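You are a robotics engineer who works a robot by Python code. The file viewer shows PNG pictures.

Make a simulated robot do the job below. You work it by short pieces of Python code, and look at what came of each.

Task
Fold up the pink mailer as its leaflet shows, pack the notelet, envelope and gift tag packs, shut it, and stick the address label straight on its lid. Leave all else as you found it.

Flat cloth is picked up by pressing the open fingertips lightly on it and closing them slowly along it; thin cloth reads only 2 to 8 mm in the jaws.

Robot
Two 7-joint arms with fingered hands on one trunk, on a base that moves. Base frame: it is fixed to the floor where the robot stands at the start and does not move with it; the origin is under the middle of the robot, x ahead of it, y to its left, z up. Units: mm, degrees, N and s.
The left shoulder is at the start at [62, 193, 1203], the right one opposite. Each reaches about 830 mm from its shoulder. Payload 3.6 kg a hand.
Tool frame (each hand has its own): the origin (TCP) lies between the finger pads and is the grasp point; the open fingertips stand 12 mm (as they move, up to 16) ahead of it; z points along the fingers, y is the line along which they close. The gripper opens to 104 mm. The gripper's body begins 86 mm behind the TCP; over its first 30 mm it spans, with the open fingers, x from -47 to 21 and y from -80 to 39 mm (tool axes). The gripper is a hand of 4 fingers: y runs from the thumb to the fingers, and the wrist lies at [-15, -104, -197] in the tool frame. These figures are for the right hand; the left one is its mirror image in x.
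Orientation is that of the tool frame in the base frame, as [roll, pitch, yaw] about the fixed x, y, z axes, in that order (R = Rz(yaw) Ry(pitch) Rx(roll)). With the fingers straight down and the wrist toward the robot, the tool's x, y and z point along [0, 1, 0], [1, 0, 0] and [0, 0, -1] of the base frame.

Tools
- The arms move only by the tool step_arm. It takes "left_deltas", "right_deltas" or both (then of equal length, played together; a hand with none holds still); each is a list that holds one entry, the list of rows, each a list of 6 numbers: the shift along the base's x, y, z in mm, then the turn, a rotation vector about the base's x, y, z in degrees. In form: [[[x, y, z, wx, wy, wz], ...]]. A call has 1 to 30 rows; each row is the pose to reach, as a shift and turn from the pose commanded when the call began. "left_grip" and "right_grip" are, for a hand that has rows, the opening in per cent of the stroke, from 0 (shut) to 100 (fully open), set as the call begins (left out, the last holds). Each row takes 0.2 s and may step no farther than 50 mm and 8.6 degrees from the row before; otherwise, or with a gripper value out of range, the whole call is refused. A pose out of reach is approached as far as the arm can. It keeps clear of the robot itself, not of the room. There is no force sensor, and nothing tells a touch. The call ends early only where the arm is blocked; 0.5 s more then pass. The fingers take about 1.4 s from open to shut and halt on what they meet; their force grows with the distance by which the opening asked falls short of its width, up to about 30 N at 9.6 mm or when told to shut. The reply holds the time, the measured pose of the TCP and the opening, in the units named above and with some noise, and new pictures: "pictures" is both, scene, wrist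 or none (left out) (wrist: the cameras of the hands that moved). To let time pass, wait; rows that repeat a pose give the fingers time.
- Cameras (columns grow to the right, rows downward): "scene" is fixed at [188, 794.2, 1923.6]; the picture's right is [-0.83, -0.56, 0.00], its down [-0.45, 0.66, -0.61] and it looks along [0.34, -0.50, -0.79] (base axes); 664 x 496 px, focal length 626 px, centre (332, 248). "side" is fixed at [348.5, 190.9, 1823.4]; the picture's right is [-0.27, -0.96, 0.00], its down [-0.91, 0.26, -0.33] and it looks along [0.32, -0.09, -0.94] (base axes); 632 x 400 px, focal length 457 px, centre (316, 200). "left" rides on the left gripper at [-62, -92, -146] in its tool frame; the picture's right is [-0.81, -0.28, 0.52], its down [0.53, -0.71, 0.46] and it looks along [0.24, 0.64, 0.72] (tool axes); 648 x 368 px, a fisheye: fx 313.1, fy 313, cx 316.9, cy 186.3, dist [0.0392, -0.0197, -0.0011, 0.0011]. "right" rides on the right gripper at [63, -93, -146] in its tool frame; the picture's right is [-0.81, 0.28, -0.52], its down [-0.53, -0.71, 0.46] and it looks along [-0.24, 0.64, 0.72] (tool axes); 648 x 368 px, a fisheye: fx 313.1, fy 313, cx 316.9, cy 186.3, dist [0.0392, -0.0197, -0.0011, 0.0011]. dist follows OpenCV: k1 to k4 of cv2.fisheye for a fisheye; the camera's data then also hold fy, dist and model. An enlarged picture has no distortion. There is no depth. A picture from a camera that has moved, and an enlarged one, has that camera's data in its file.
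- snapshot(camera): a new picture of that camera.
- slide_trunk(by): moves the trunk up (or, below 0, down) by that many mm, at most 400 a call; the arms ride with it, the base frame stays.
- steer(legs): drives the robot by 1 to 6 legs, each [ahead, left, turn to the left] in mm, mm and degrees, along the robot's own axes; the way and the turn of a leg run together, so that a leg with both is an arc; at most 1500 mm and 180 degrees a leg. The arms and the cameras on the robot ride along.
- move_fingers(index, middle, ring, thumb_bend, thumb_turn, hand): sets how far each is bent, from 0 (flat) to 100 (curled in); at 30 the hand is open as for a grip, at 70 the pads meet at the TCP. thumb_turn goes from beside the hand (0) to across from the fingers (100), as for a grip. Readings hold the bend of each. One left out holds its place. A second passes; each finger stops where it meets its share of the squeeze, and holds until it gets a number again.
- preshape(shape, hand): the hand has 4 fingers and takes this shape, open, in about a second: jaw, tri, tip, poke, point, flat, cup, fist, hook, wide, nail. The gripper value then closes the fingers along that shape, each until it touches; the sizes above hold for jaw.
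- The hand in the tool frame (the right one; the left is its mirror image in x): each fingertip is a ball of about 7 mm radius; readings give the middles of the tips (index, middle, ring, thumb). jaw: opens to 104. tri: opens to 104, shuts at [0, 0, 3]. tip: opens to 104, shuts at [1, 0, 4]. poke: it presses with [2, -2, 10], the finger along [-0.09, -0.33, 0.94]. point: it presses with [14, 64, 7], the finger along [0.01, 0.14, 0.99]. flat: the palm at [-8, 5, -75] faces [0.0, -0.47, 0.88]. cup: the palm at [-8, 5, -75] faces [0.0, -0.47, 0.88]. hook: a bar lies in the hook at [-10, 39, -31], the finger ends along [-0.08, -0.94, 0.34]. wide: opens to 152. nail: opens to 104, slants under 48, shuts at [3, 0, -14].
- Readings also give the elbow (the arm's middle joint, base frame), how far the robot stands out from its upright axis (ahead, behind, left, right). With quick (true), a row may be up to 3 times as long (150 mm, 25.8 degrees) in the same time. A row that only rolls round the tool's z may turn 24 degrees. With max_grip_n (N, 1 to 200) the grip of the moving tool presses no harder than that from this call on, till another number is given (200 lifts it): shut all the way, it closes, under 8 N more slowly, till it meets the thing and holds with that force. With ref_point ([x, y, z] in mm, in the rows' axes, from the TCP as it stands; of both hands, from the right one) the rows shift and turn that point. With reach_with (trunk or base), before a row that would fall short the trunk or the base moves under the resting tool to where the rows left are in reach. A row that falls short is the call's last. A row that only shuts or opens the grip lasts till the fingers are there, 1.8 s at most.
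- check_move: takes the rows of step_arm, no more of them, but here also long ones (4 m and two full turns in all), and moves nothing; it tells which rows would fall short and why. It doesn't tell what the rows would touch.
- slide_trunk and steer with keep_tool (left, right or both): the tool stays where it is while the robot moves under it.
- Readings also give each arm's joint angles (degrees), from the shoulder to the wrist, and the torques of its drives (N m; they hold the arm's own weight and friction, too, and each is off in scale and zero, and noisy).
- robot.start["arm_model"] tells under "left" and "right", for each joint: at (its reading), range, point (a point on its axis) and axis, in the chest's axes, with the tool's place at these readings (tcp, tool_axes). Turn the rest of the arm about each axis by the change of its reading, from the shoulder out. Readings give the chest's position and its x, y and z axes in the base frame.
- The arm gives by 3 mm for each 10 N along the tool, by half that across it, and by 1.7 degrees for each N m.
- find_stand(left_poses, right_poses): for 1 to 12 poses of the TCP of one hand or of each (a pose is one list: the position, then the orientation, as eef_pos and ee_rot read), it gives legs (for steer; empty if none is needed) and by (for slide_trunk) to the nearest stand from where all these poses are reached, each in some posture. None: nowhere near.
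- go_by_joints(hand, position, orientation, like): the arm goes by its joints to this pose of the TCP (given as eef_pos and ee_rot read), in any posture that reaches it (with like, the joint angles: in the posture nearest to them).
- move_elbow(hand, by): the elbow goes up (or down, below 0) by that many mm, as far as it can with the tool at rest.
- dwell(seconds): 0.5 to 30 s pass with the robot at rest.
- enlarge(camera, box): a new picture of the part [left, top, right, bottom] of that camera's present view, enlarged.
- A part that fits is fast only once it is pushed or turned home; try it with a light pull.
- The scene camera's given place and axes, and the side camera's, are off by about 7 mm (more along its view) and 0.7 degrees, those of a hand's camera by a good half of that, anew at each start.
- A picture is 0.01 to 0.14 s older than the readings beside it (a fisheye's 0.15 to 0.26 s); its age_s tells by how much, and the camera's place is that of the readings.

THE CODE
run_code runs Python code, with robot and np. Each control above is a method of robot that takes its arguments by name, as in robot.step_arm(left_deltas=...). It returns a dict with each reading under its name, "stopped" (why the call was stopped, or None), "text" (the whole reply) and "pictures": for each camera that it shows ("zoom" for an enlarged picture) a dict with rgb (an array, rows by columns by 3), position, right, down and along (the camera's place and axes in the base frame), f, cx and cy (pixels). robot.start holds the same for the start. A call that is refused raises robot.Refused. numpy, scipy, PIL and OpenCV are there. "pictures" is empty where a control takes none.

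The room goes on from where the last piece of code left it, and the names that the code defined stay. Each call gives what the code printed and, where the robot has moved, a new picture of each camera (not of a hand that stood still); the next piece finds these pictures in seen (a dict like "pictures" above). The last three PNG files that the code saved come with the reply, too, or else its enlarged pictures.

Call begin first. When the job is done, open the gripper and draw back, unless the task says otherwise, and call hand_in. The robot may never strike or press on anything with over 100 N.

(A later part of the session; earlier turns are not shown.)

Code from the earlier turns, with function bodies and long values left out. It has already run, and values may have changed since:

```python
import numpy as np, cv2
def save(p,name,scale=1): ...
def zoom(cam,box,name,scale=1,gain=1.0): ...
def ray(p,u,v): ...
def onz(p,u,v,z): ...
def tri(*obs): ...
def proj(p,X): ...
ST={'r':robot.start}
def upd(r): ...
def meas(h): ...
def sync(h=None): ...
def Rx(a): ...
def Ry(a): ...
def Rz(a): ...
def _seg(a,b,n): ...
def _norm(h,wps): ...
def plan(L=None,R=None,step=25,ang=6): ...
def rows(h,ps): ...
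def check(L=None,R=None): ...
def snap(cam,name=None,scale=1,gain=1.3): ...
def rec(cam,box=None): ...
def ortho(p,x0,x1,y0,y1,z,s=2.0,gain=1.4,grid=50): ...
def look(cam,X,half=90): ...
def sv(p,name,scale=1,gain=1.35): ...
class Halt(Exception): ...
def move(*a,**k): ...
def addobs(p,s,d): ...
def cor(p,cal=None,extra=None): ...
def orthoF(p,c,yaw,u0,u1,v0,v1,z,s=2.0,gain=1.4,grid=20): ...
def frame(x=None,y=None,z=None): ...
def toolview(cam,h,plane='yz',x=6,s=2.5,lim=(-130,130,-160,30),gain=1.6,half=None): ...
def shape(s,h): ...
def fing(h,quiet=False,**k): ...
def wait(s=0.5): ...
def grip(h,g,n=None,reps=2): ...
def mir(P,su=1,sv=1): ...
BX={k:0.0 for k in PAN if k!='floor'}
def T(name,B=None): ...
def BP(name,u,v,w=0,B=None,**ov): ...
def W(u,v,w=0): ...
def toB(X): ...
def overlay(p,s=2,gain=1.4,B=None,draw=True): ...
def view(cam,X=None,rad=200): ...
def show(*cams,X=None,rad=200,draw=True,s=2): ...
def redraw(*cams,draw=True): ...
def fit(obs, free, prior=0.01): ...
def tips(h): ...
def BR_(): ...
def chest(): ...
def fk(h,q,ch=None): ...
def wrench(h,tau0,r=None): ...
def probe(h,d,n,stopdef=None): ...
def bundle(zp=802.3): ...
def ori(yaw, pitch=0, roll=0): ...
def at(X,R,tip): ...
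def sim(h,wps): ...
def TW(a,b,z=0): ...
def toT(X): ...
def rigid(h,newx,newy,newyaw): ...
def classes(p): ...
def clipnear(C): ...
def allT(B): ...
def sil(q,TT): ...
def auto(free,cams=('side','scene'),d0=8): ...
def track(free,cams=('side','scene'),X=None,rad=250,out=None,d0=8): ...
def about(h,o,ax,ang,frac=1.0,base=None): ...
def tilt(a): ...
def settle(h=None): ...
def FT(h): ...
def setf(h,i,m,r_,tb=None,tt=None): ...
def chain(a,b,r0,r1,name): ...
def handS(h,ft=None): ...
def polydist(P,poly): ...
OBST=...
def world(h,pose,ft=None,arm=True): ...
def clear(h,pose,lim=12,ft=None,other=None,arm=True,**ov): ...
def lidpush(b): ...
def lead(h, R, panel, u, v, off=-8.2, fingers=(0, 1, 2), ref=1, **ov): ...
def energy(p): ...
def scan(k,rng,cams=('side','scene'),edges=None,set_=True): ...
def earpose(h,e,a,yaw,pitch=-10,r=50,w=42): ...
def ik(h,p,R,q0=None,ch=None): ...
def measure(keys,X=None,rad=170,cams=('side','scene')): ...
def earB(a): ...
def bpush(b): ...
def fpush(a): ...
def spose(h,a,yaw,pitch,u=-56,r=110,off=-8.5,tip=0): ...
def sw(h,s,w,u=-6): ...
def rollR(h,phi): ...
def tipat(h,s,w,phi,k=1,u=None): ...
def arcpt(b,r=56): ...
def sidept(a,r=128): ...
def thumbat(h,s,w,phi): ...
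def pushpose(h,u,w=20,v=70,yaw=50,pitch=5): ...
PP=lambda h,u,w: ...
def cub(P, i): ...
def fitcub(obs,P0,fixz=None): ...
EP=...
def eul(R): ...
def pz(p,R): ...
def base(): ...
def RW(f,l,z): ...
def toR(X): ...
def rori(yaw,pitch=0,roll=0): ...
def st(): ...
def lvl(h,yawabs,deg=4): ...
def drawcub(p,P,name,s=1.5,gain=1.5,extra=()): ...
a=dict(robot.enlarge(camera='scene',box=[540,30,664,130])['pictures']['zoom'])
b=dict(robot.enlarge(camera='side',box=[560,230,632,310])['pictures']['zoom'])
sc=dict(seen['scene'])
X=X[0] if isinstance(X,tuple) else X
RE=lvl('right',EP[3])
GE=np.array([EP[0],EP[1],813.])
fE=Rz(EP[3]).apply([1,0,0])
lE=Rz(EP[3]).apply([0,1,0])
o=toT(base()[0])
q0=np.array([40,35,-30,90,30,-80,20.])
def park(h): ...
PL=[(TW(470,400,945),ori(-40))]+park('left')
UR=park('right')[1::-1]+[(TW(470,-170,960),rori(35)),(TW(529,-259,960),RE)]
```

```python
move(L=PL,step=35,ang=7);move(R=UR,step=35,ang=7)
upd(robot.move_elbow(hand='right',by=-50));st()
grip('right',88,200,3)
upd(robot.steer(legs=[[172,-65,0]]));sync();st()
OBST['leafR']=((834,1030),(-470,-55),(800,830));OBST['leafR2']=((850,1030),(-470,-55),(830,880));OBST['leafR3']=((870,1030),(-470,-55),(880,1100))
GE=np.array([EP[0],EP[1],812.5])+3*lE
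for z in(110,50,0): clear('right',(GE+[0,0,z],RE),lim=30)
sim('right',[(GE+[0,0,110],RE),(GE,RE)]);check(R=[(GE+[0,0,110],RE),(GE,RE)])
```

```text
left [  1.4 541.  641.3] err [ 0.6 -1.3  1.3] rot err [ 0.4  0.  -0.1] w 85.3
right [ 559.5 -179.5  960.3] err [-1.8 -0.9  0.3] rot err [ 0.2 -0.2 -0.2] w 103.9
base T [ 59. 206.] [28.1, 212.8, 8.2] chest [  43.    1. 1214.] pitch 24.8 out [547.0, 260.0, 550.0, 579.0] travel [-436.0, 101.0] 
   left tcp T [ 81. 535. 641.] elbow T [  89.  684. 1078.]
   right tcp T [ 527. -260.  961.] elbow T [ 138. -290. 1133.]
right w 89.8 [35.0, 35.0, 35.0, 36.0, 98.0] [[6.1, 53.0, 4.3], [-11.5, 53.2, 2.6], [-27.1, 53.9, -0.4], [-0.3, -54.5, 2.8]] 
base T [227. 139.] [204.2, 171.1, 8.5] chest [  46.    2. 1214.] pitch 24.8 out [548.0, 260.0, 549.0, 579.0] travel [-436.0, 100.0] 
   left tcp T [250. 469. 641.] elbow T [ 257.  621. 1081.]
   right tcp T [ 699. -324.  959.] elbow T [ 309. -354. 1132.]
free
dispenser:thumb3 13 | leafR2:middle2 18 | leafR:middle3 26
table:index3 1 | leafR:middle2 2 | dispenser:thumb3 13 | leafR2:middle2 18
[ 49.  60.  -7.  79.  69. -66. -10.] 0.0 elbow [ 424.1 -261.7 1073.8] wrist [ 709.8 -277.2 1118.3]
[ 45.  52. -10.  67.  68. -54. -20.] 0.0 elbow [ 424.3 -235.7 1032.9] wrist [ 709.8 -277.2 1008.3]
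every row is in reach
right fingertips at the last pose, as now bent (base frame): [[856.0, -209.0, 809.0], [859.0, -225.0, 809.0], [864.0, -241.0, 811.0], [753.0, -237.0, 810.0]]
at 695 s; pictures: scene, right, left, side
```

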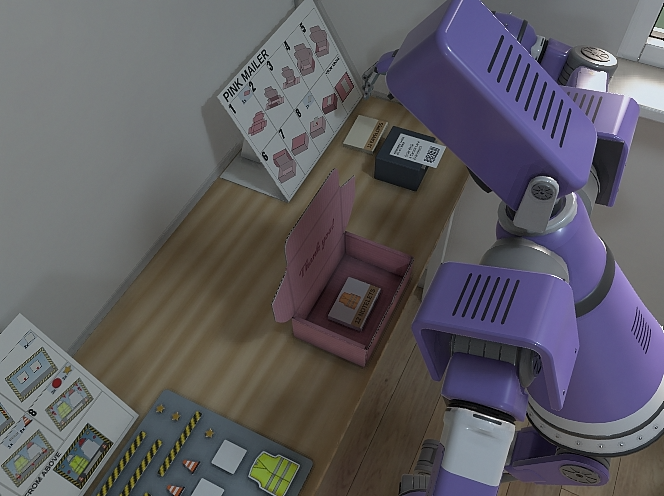

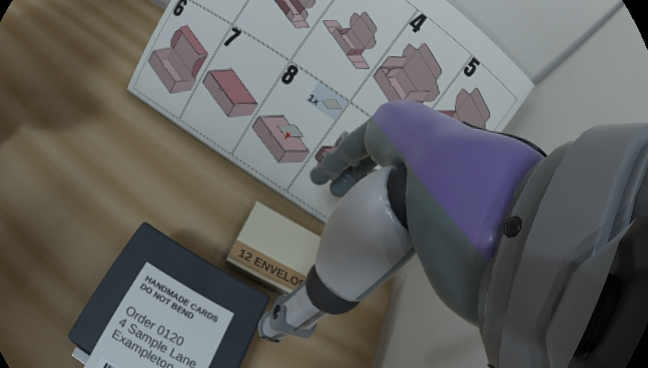

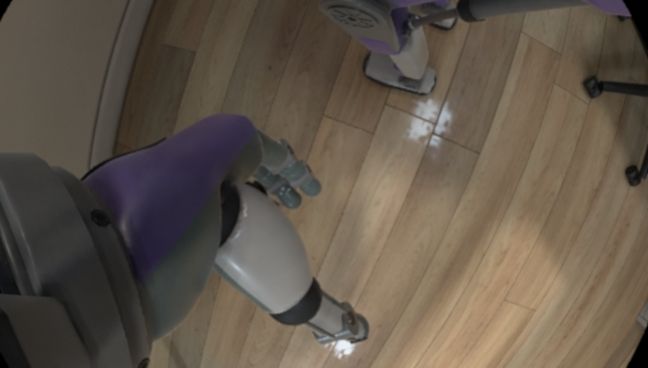

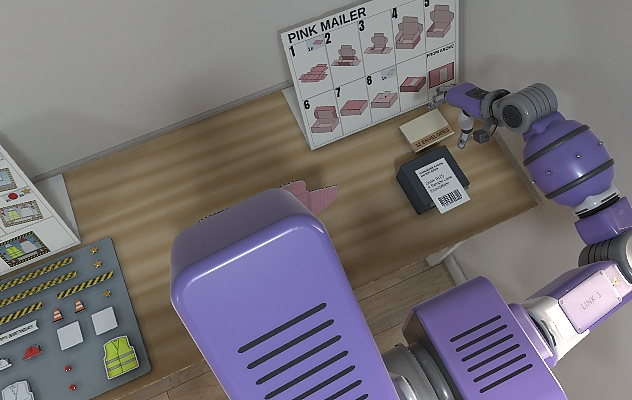

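```python
move(R=[(GE+[0,0,115],RE)],step=20);st()
move(R=[(GE+[0,0,45],RE)],step=12);wait(0.5);st()
p=view('right',GE,120);drawcub(p,EP,'a.png',extra=list(tips('right'))+[TW(834,b_,800.3) for b_ in range(-400,-200,15)])
p=view('scene',GE,120);drawcub(p,EP,'b.png',2,extra=list(tips('right')))
print([toT(t).round(1) for t in tips('right')])
```

```text
right [ 806.9 -226.5  927.2] err [ 1.2  0.3 -0.3] rot err [ 0.1 -0.2  0.2] w 90.3
base T [228. 139.] [204.7, 171.0, 8.5] chest [  45.    2. 1214.] pitch 24.8 out [611.0, 260.0, 550.0, 585.0] travel [-436.0, 100.0] 
   left tcp T [250. 469. 641.] elbow T [ 257.  619. 1079.]
   right tcp T [ 765. -342.  927.] elbow T [ 375. -329. 1095.]
right [ 805.9 -226.2  858.7] err [0.2 0.6 1.2] rot err [ 0.1 -0.2  0.2] w 90.3
base T [228. 139.] [204.7, 171.0, 8.4] chest [  45.    2. 1214.] pitch 24.8 out [611.0, 260.0, 550.0, 584.0] travel [-436.0, 100.0] 
   left tcp T [251. 469. 641.] elbow T [ 257.  619. 1079.]
   right tcp T [ 764. -342.  859.] elbow T [ 378. -317. 1066.]
[array([ 816.3, -331.6,  855.2]), array([ 817.8, -349.2,  855.7]), array([ 819.7, -364.9,  857.5]), array([ 709.6, -345.9,  855.9])]
at 698 s; pictures: scene, right, side, a.png, b.png
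```

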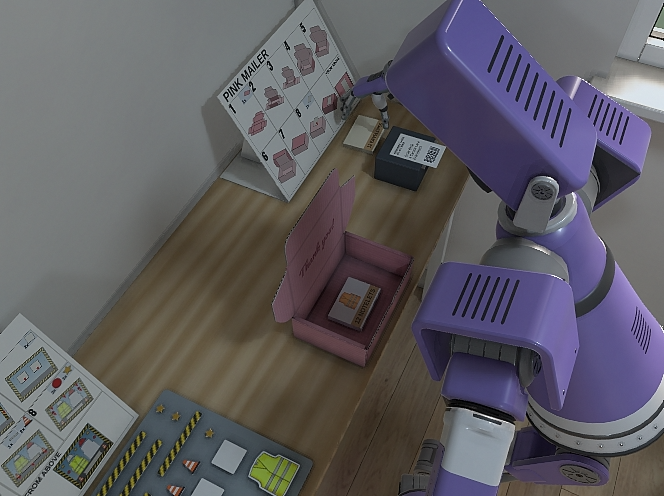

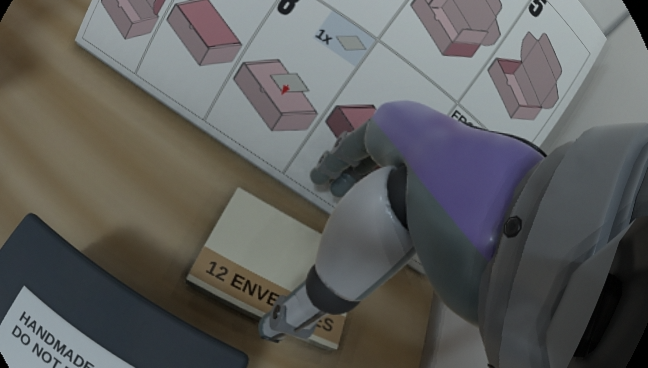

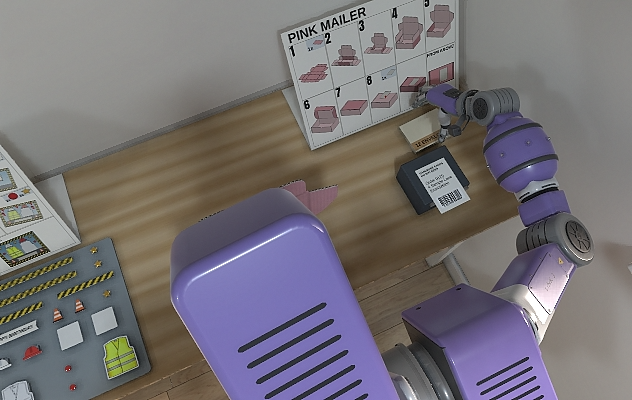

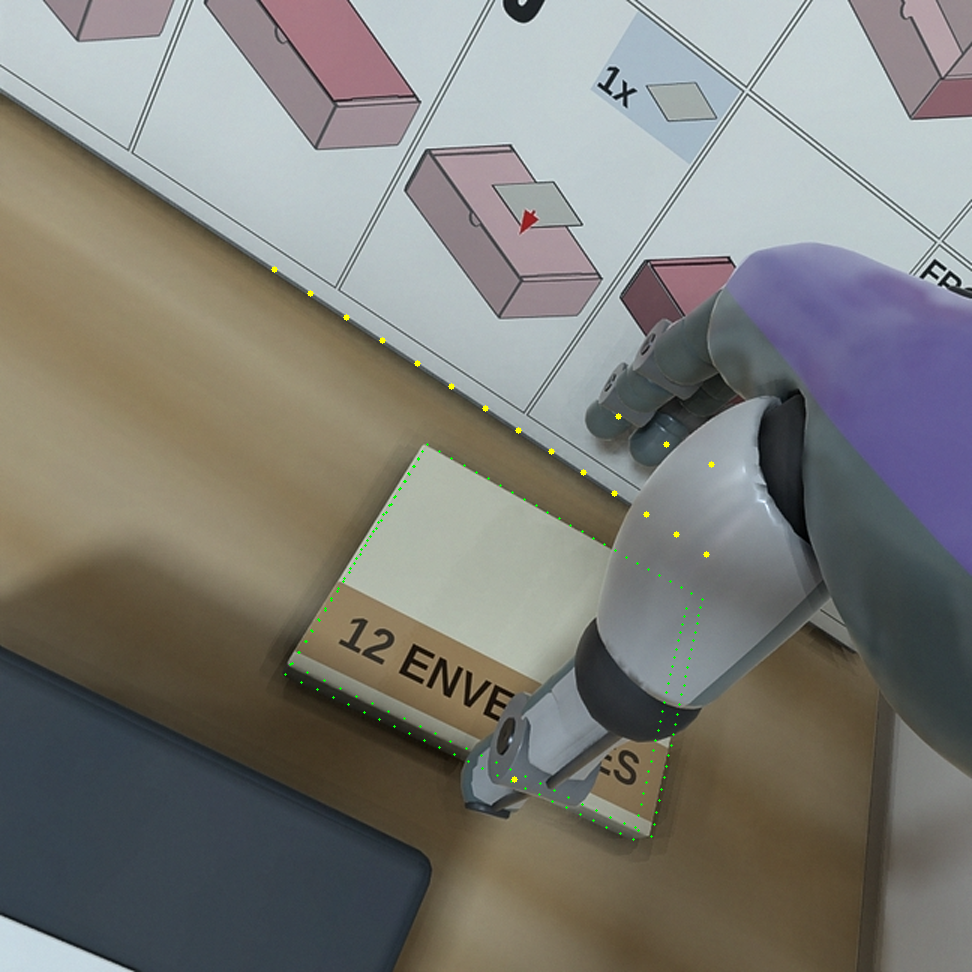

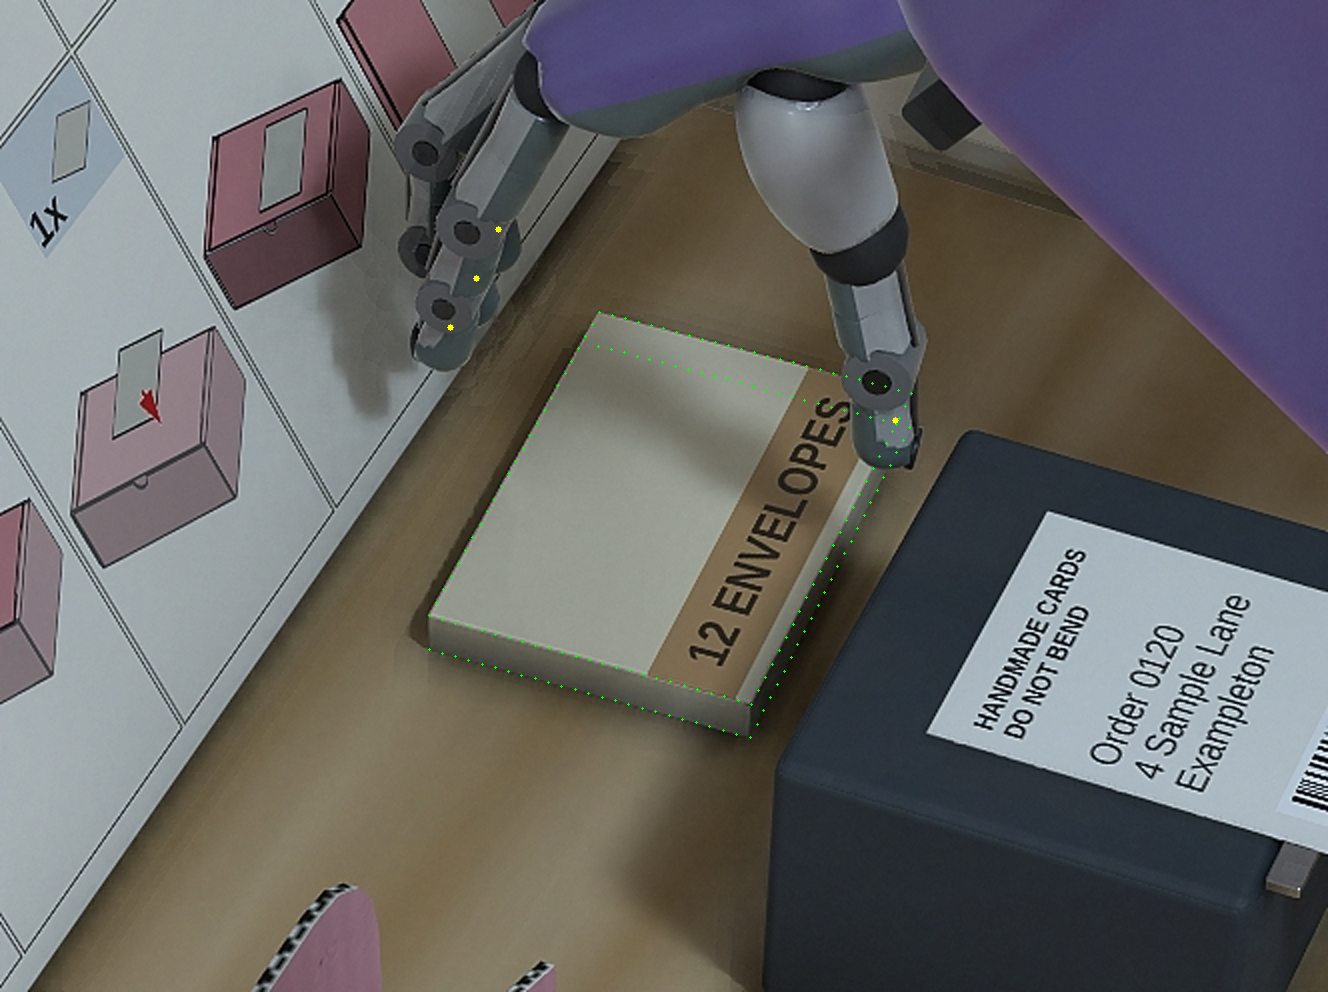

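```python
GE2=GE-1.0*fE
move(R=[(GE2+[0,0,10],RE)],step=10);move(R=[(GE2+[0,0,-3],RE)],step=3);wait(0.6)
print([toT(t).round(1) for t in tips('right')],wrench('right') if 0 else '')
grip('right',0,14,6);settle('right')
print([toT(t).round(1) for t in tips('right')]);zE=meas('right')[0].copy()
move(R=[(GE2+[0,0,10],RE)],step=4);move(R=[(GE2+[0,0,35],RE)],step=8);wait(0.5)
print(ST['r']['right_width'],FT('right'))
EH=EP.copy();EH[:3]+=meas('right')[0]-zE
p=view('right',meas('right')[0],110);drawcub(p,EH,'a.png',extra=list(tips('right')))
p=view('scene',meas('right')[0],110);drawcub(p,EH,'b.png',2,extra=list(tips('right')))
```

```text
right [ 804.8 -226.8  823.1] err [0.1 0.2 0.6] rot err [ 0.1 -0.2  0.2] w 90.3
right [ 805.6 -225.5  811.5] err [0.9 1.5 2. ] rot err [ 0.1 -0.5  0.3] w 89.9
[array([ 817.4, -331. ,  809.3]), array([ 817.2, -347.5,  808. ]), array([ 820.7, -364.3,  811.6]), array([ 710.6, -345.2,  809. ])] 
right w 79.4 [40.0, 41.0, 42.0, 40.0, 99.0] [[5.7, 44.7, 4.8], [-11.4, 45.1, 3.7], [-27.1, 45.9, 0.0], [1.3, -44.6, 3.4]] 
right [41.0, 41.0, 42.0, 40.0, 99.0] [[5.8, 44.5, 4.5], [-11.4, 45.1, 3.7], [-28.3, 44.4, 0.4], [1.0, -45.8, 3.8]]
[array([ 807.9, -333.6,  810.5]), array([ 809.7, -350.7,  810. ]), array([ 810.2, -367.8,  812.1]), array([ 718.2, -344.9,  809.7])]
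right [ 805.5 -226.4  821.7] err [ 0.8  0.6 -0.8] rot err [ 0.1 -0.1  0.2] w 78.3
right [ 804.5 -226.2  848.8] err [-0.2  0.8  1.3] rot err [ 0.1 -0.1  0.3] w 78.3
78.2 [[  6.2  43.8   3.8]
 [-10.6  43.5   4.4]
 [-27.2  43.8   0.2]
 [ -0.5 -45.8   3.2]]
at 706 s; pictures: scene, right, side, a.png, b.png
```

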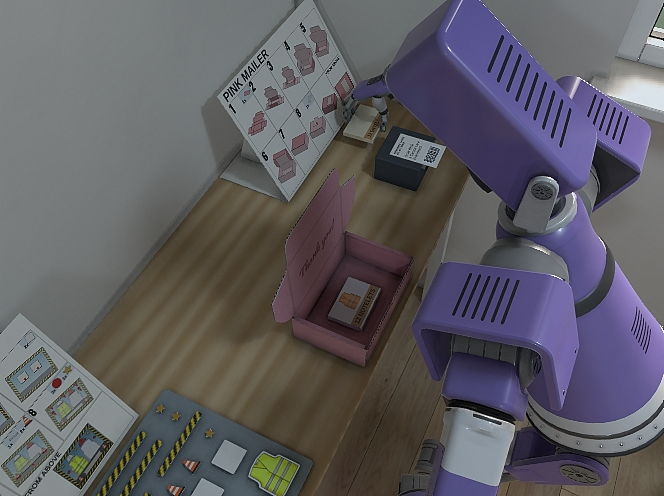

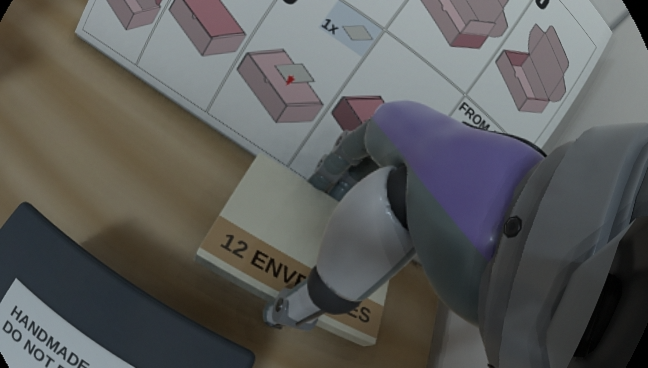

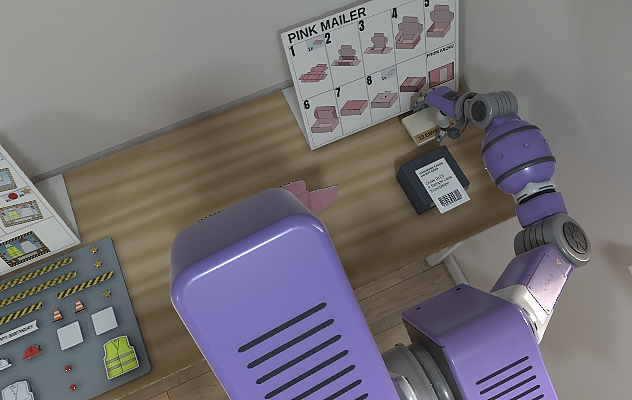

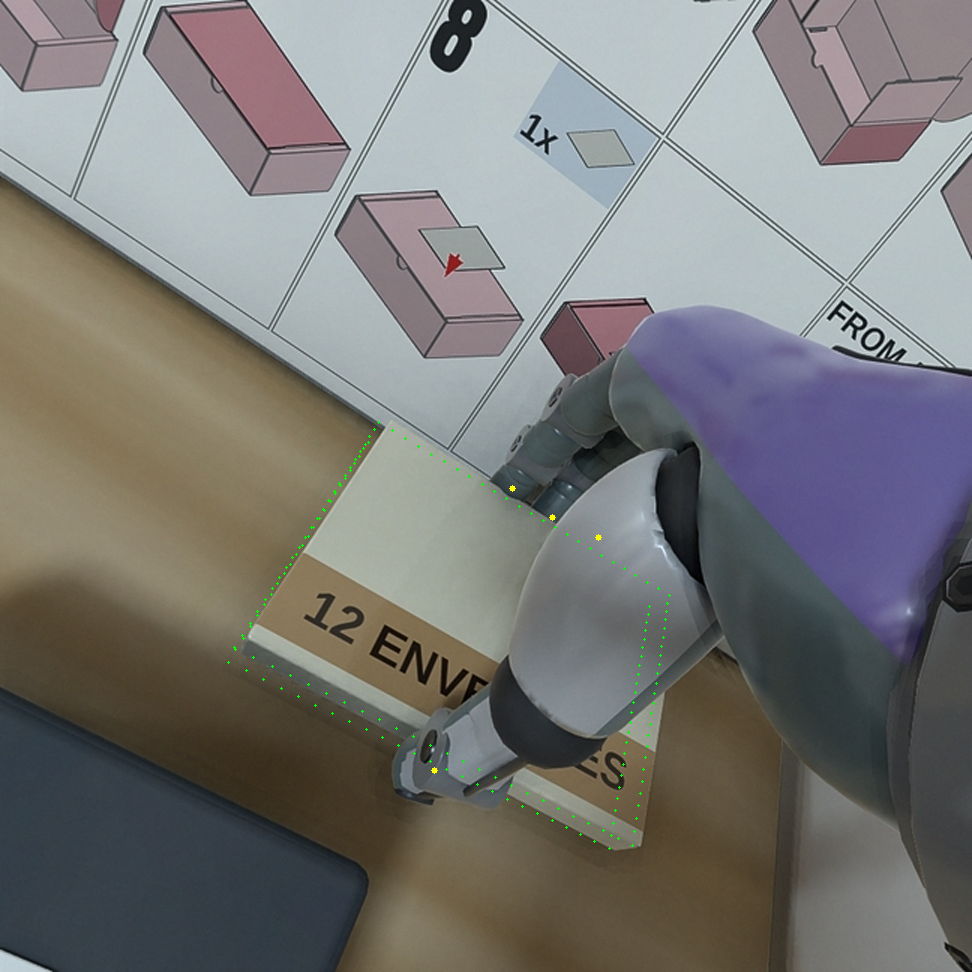

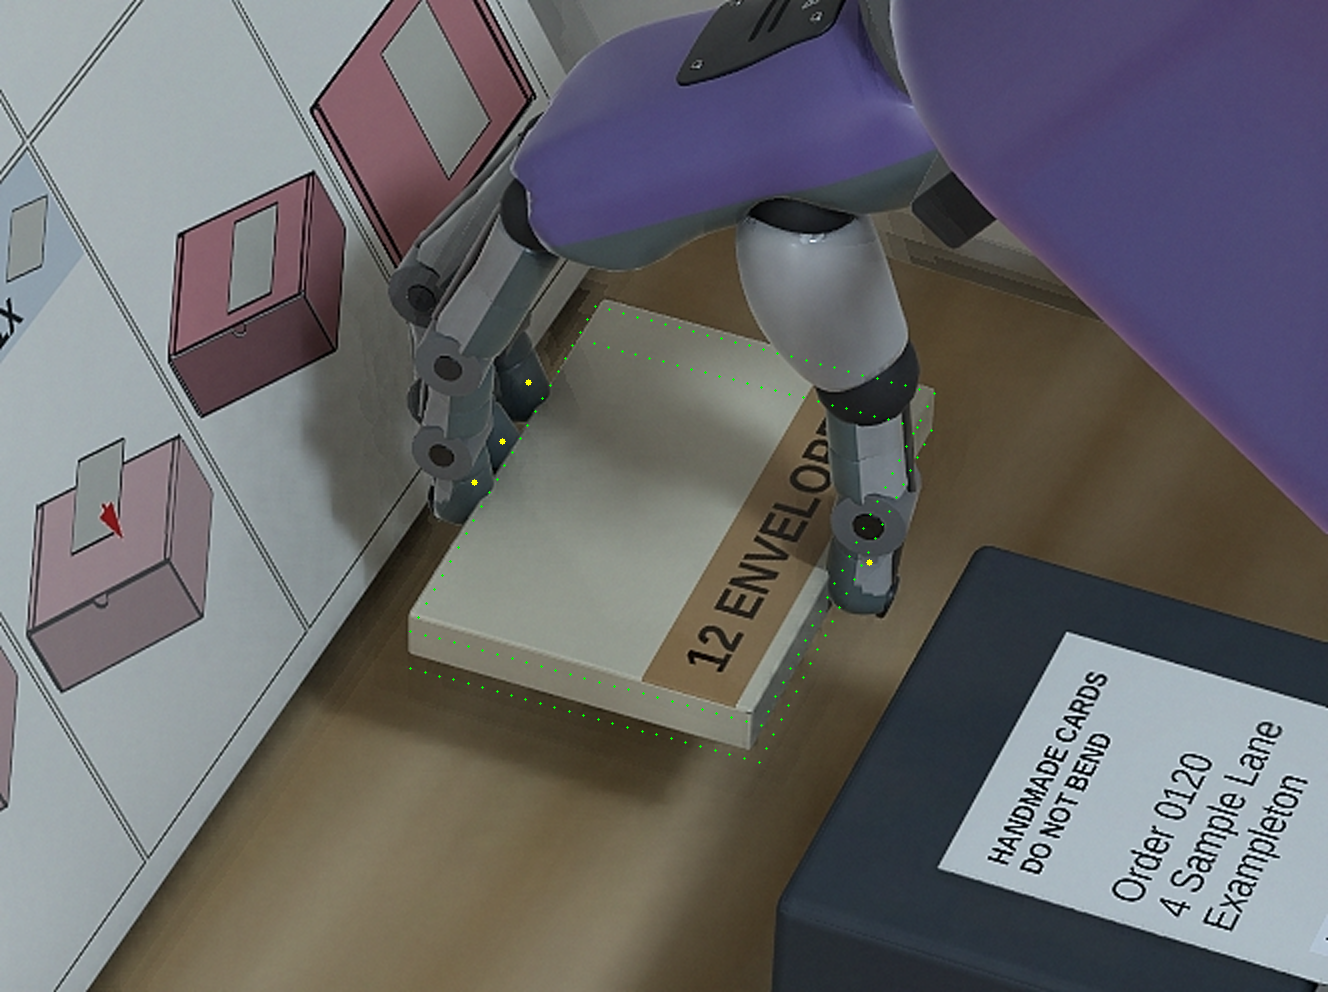

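```python
print(zE)
move(R=[(GE2+[0,0,135],RE)],step=15)
upd(robot.steer(legs=[[-185,80,0]]));sync();st()
RBr=lvl('right',BX['yaw'])
WP=[(TW(545,-150,950),RBr),(W(-15,-100,135),RBr),(W(-8,2,115),RBr)]
for w in WP+[(W(0,2,60),RBr),(W(1,2,28),RBr)]: clear('right',w,lim=25)
sim('right',WP+[(W(1,2,28),RBr)]);r=check(R=WP+[(W(1,2,28),RBr)])
```

```text
[ 805.9 -227.2  814. ]
right [ 805.5 -226.4  947.1] err [ 0.8  0.6 -0.4] rot err [ 0.1 -0.1  0.3] w 78.2
base T [ 45. 224.] [11.6, 227.9, 8.4] chest [  39.   -0. 1214.] pitch 24.8 out [607.0, 260.0, 550.0, 584.0] travel [-436.0, 100.0] 
   left tcp T [ 65. 550. 641.] elbow T [  72.  701. 1079.]
   right tcp T [ 577. -261.  948.] elbow T [ 194. -249. 1100.]
free
free
free
lid:middle1 16 | lid:middle2 16 | B:middle2 18 | B:middle3 18 | lid:middle3 18 | lid:ring1 19 | lid:ring2 19 | B:ring2 20 | B:ring3 20
B:middle1 14 | B:middle2 14 | lid:middle1 15 | lid:middle2 15 | floor:middle3 15 | floor:index3 15 | B:middle3 15 | floor:thumb3 16 | B:ring1 17
[ 41.  65. -10. 108.  59. -68.  23.] 0.0 elbow [ 202.  -224.  1084.7] wrist [ 461.7 -111.5 1145.8]
[ 56.  41. -28. 118.  35. -88.  41.] 0.0 elbow [ 272.6 -126.5 1011.1] wrist [ 449.1   68.4 1132.3]
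[ 61.  27. -40. 113.  22. -93.  48.] 0.0 elbow [300.5 -49.1 987. ] wrist [ 441.8  170.4 1112.3]
[ 55.  26. -43. 104.  16. -78.  48.] 0.0 elbow [274.2 -49.9 965.3] wrist [ 450.7  171.6 1025.3]
every row is in reach
right fingertips at the last pose, as now bent (base frame): [[593.0, 227.0, 824.0], [595.0, 209.0, 823.0], [597.0, 194.0, 826.0], [504.0, 208.0, 825.0]]
at 710 s; pictures: scene, right, left, side
```

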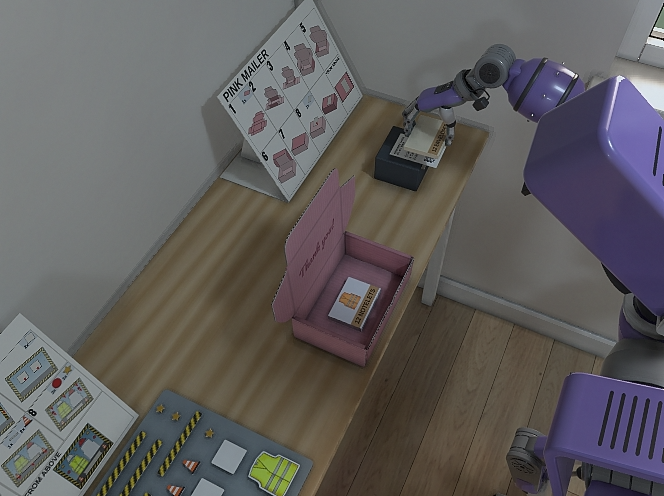

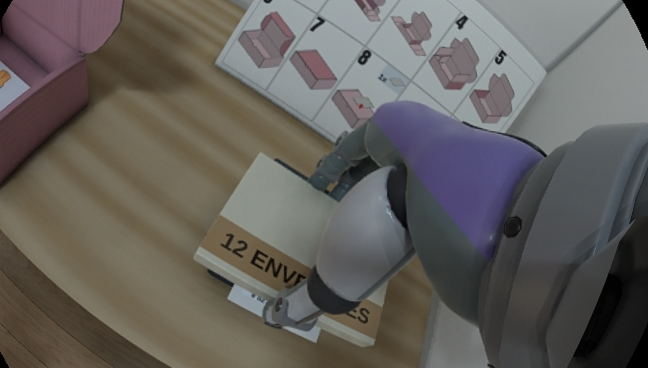

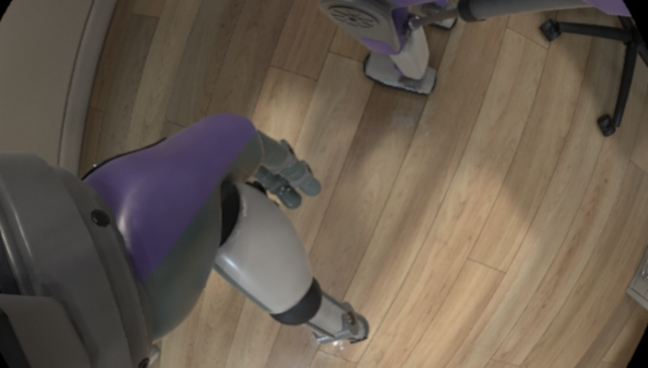

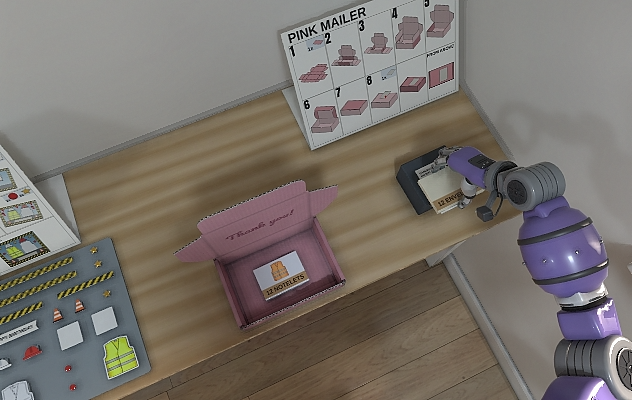

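```python
move(R=WP,step=22)
move(R=[(W(1,3,65),RBr),(W(3,3,38),RBr)],step=12)
move(R=[(W(3,3,26),RBr)],step=3);wait(0.4);print(toB(meas('right')[0]))
grip('right',86,200,5);settle('right')
move(R=[(W(1,3,50),RBr),(W(-12,3,120),RBr)],step=12)
move(R=[(W(-50,-200,140),ori(25))],step=30)
track(['lid'],X=W(0,0,100),rad=240,d0=2,out=[])
show('side','scene',X=W(0,0,30),rad=150,draw=False)
```

```text
right [542.7 213.1 914.8] err [ 1.5 -0.3 -1.7] rot err [ 0.1 -0.4  0. ] w 77.9
right [552.6 215.5 838.3] err [ 0.6 -0.4 -1.2] rot err [ 0.1 -0.4  0.1] w 78.1
right [552.5 215.7 828.5] err [ 0.5 -0.2  1. ] rot err [ 0.2 -0.5  0.1] w 77.7
Traceback (most recent call last):
  File "code113", line 4, in <module>
    move(R=[(W(3,3,26),RBr)],step=3);wait(0.4);print(toB(meas('right')[0]))
                                     ~~~~^^^^^
  File "code19", line 5, in wait
    def wait(s=0.5): return upd(robot.dwell(seconds=s))
                                ~~~~~~~~~~~^^^^^^^^^^^
Refused: 0.4 is not a number from 0.5 to 30
at 718 s; pictures: scene, right, side
```

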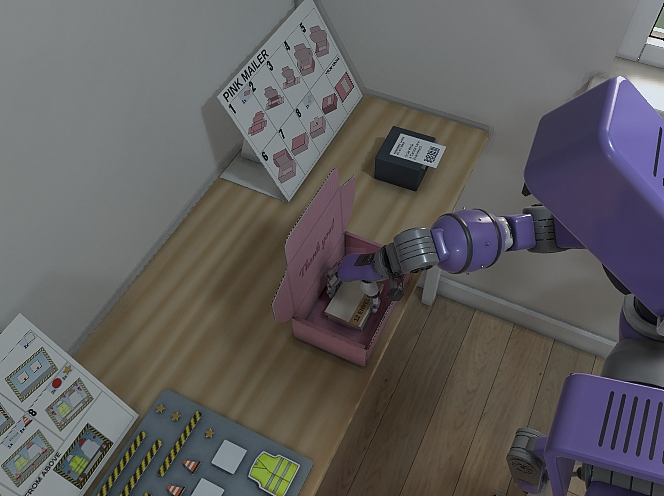

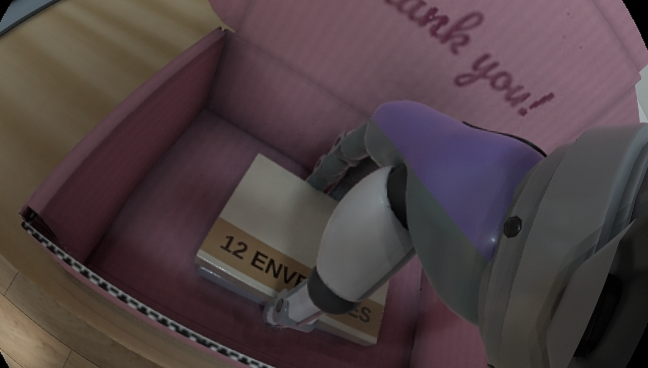

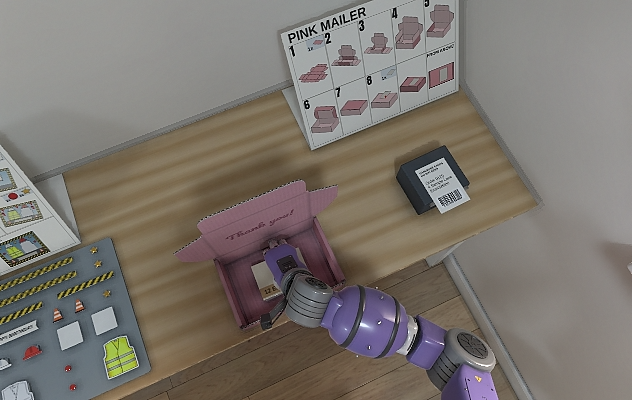

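```python
grip('right',86,200,5);settle('right')
move(R=[(W(1,3,50),RBr),(W(-12,3,120),RBr)],step=12)
move(R=[(W(-50,-200,140),ori(25))],step=30)
track(['lid'],X=W(0,0,100),rad=240,d0=2,out=[])
show('side','scene',X=W(0,0,30),rad=150,draw=False)
```

```text
right w 89.1 [35.0, 36.0, 36.0, 36.0, 98.0] [[7.2, 52.1, 4.3], [-11.7, 52.2, 4.1], [-26.7, 52.4, -0.2], [0.3, -53.3, 2.6]] 
right [35.0, 36.0, 36.0, 36.0, 98.0] [[7.2, 52.1, 4.3], [-11.7, 52.2, 4.1], [-26.7, 52.4, -0.2], [0.3, -53.3, 2.6]]
right [537.4 211.3 920.7] err [ 0.3 -2.5 -0.8] rot err [ 0.  -0.3  0.1] w 89.2
right [529.    7.2 941.3] err [ 1.1 -0.3 -0.2] rot err [ 0.2 -0.2 -0. ] w 89.2
auto {'x': 549.5, 'y': 212.5, 'yaw': 7.9, 'lid': 0.7} 4531 T [574.7 129.6]
at 725 s; pictures: scene, right, side, a.png, b.png
```

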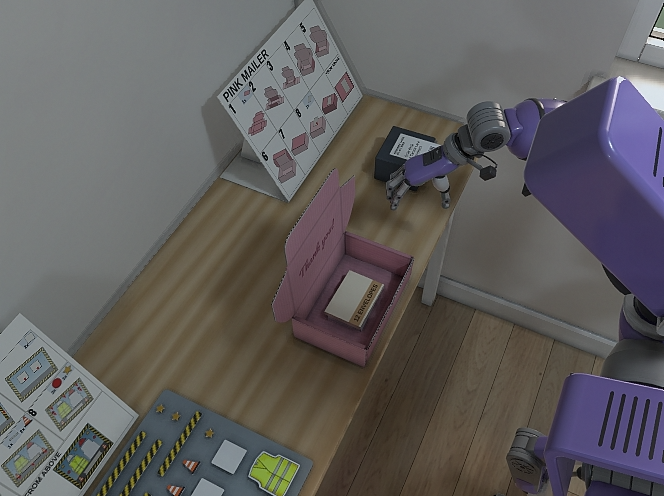

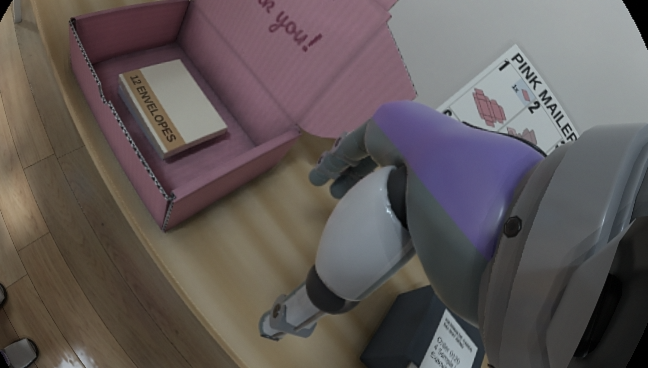

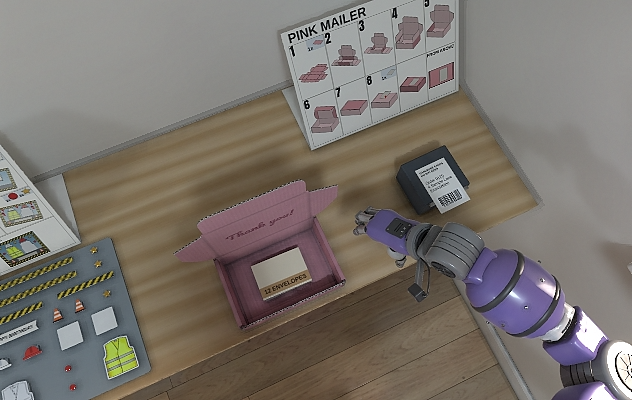

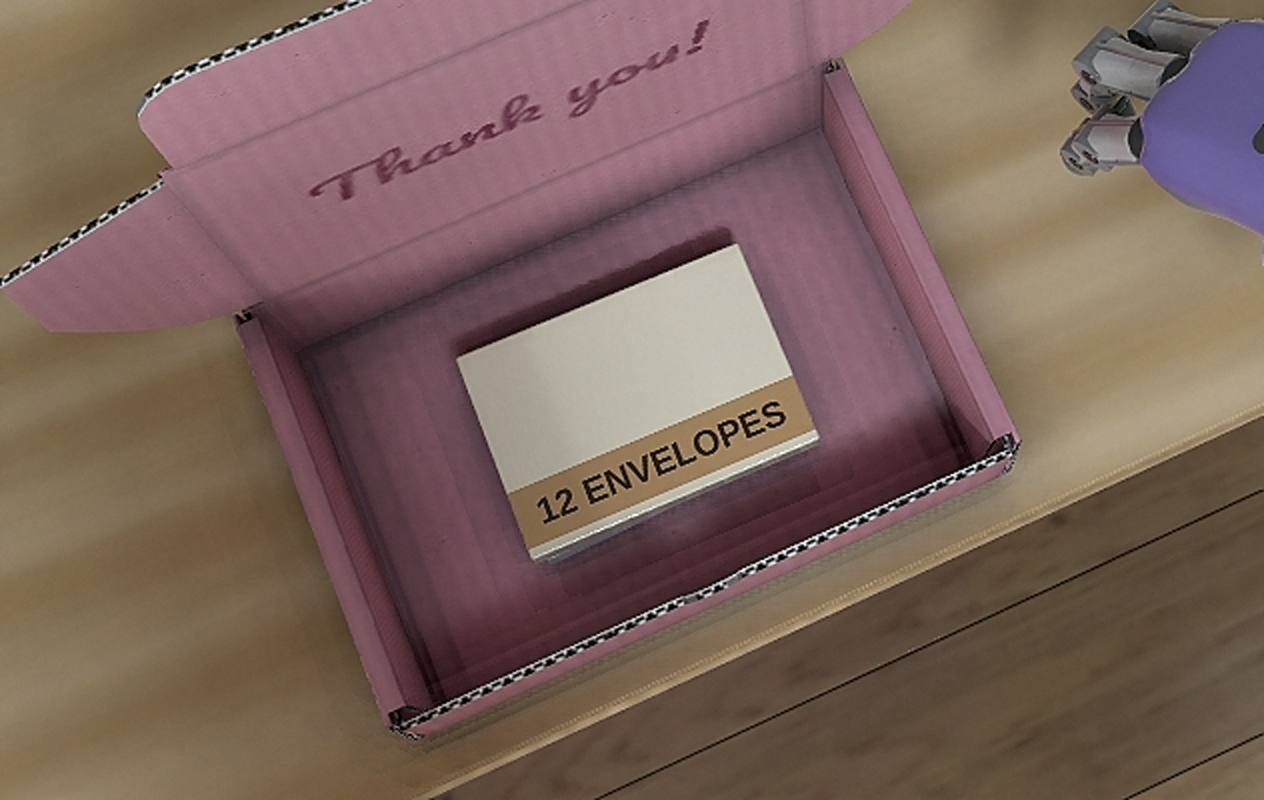

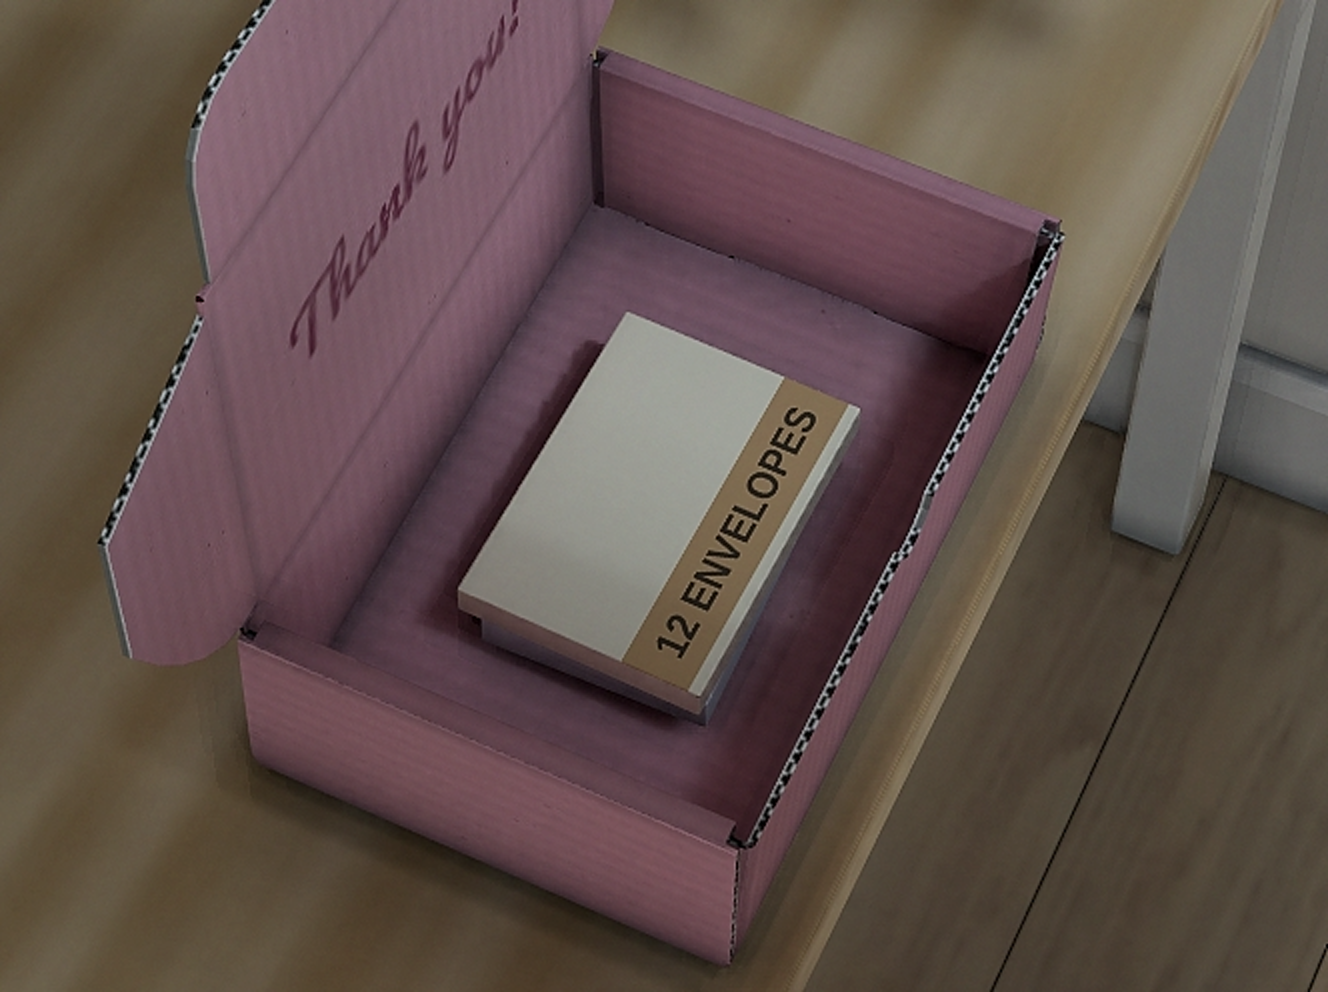

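```python
LK=[(TW(480,0,1000),ori(50,-10)),(TW(470,160,1080),ori(75,-25))]
for w in LK: clear('right',w,lim=50)
move(R=LK,step=30,ang=7);wait(0.5);st()
p=robot.snapshot(camera='right')['pictures']['right'];sv(p,'a.png',2,1.4)
p=view('right',TW(900,1150,820),350);sv(p,'b.png',1.5,1.5);VT0=p
```

```text
free
free
right [ 440.   226.4 1079.4] err [-1.5 -0.8 -0.6] rot err [-0.1 -0.2 -0.2] w 89.2
base T [ 44. 224.] [11.1, 228.0, 8.4] chest [  42.   -2. 1213.] pitch 24.9 out [477.0, 260.0, 550.0, 492.0] travel [-436.0, 100.0] 
   left tcp T [ 65. 550. 641.] elbow T [  73.  701. 1080.]
   right tcp T [ 469.  159. 1080.] elbow T [ 269. -190. 1058.]
at 728 s; pictures: scene, right, side, a.png, b.png
```

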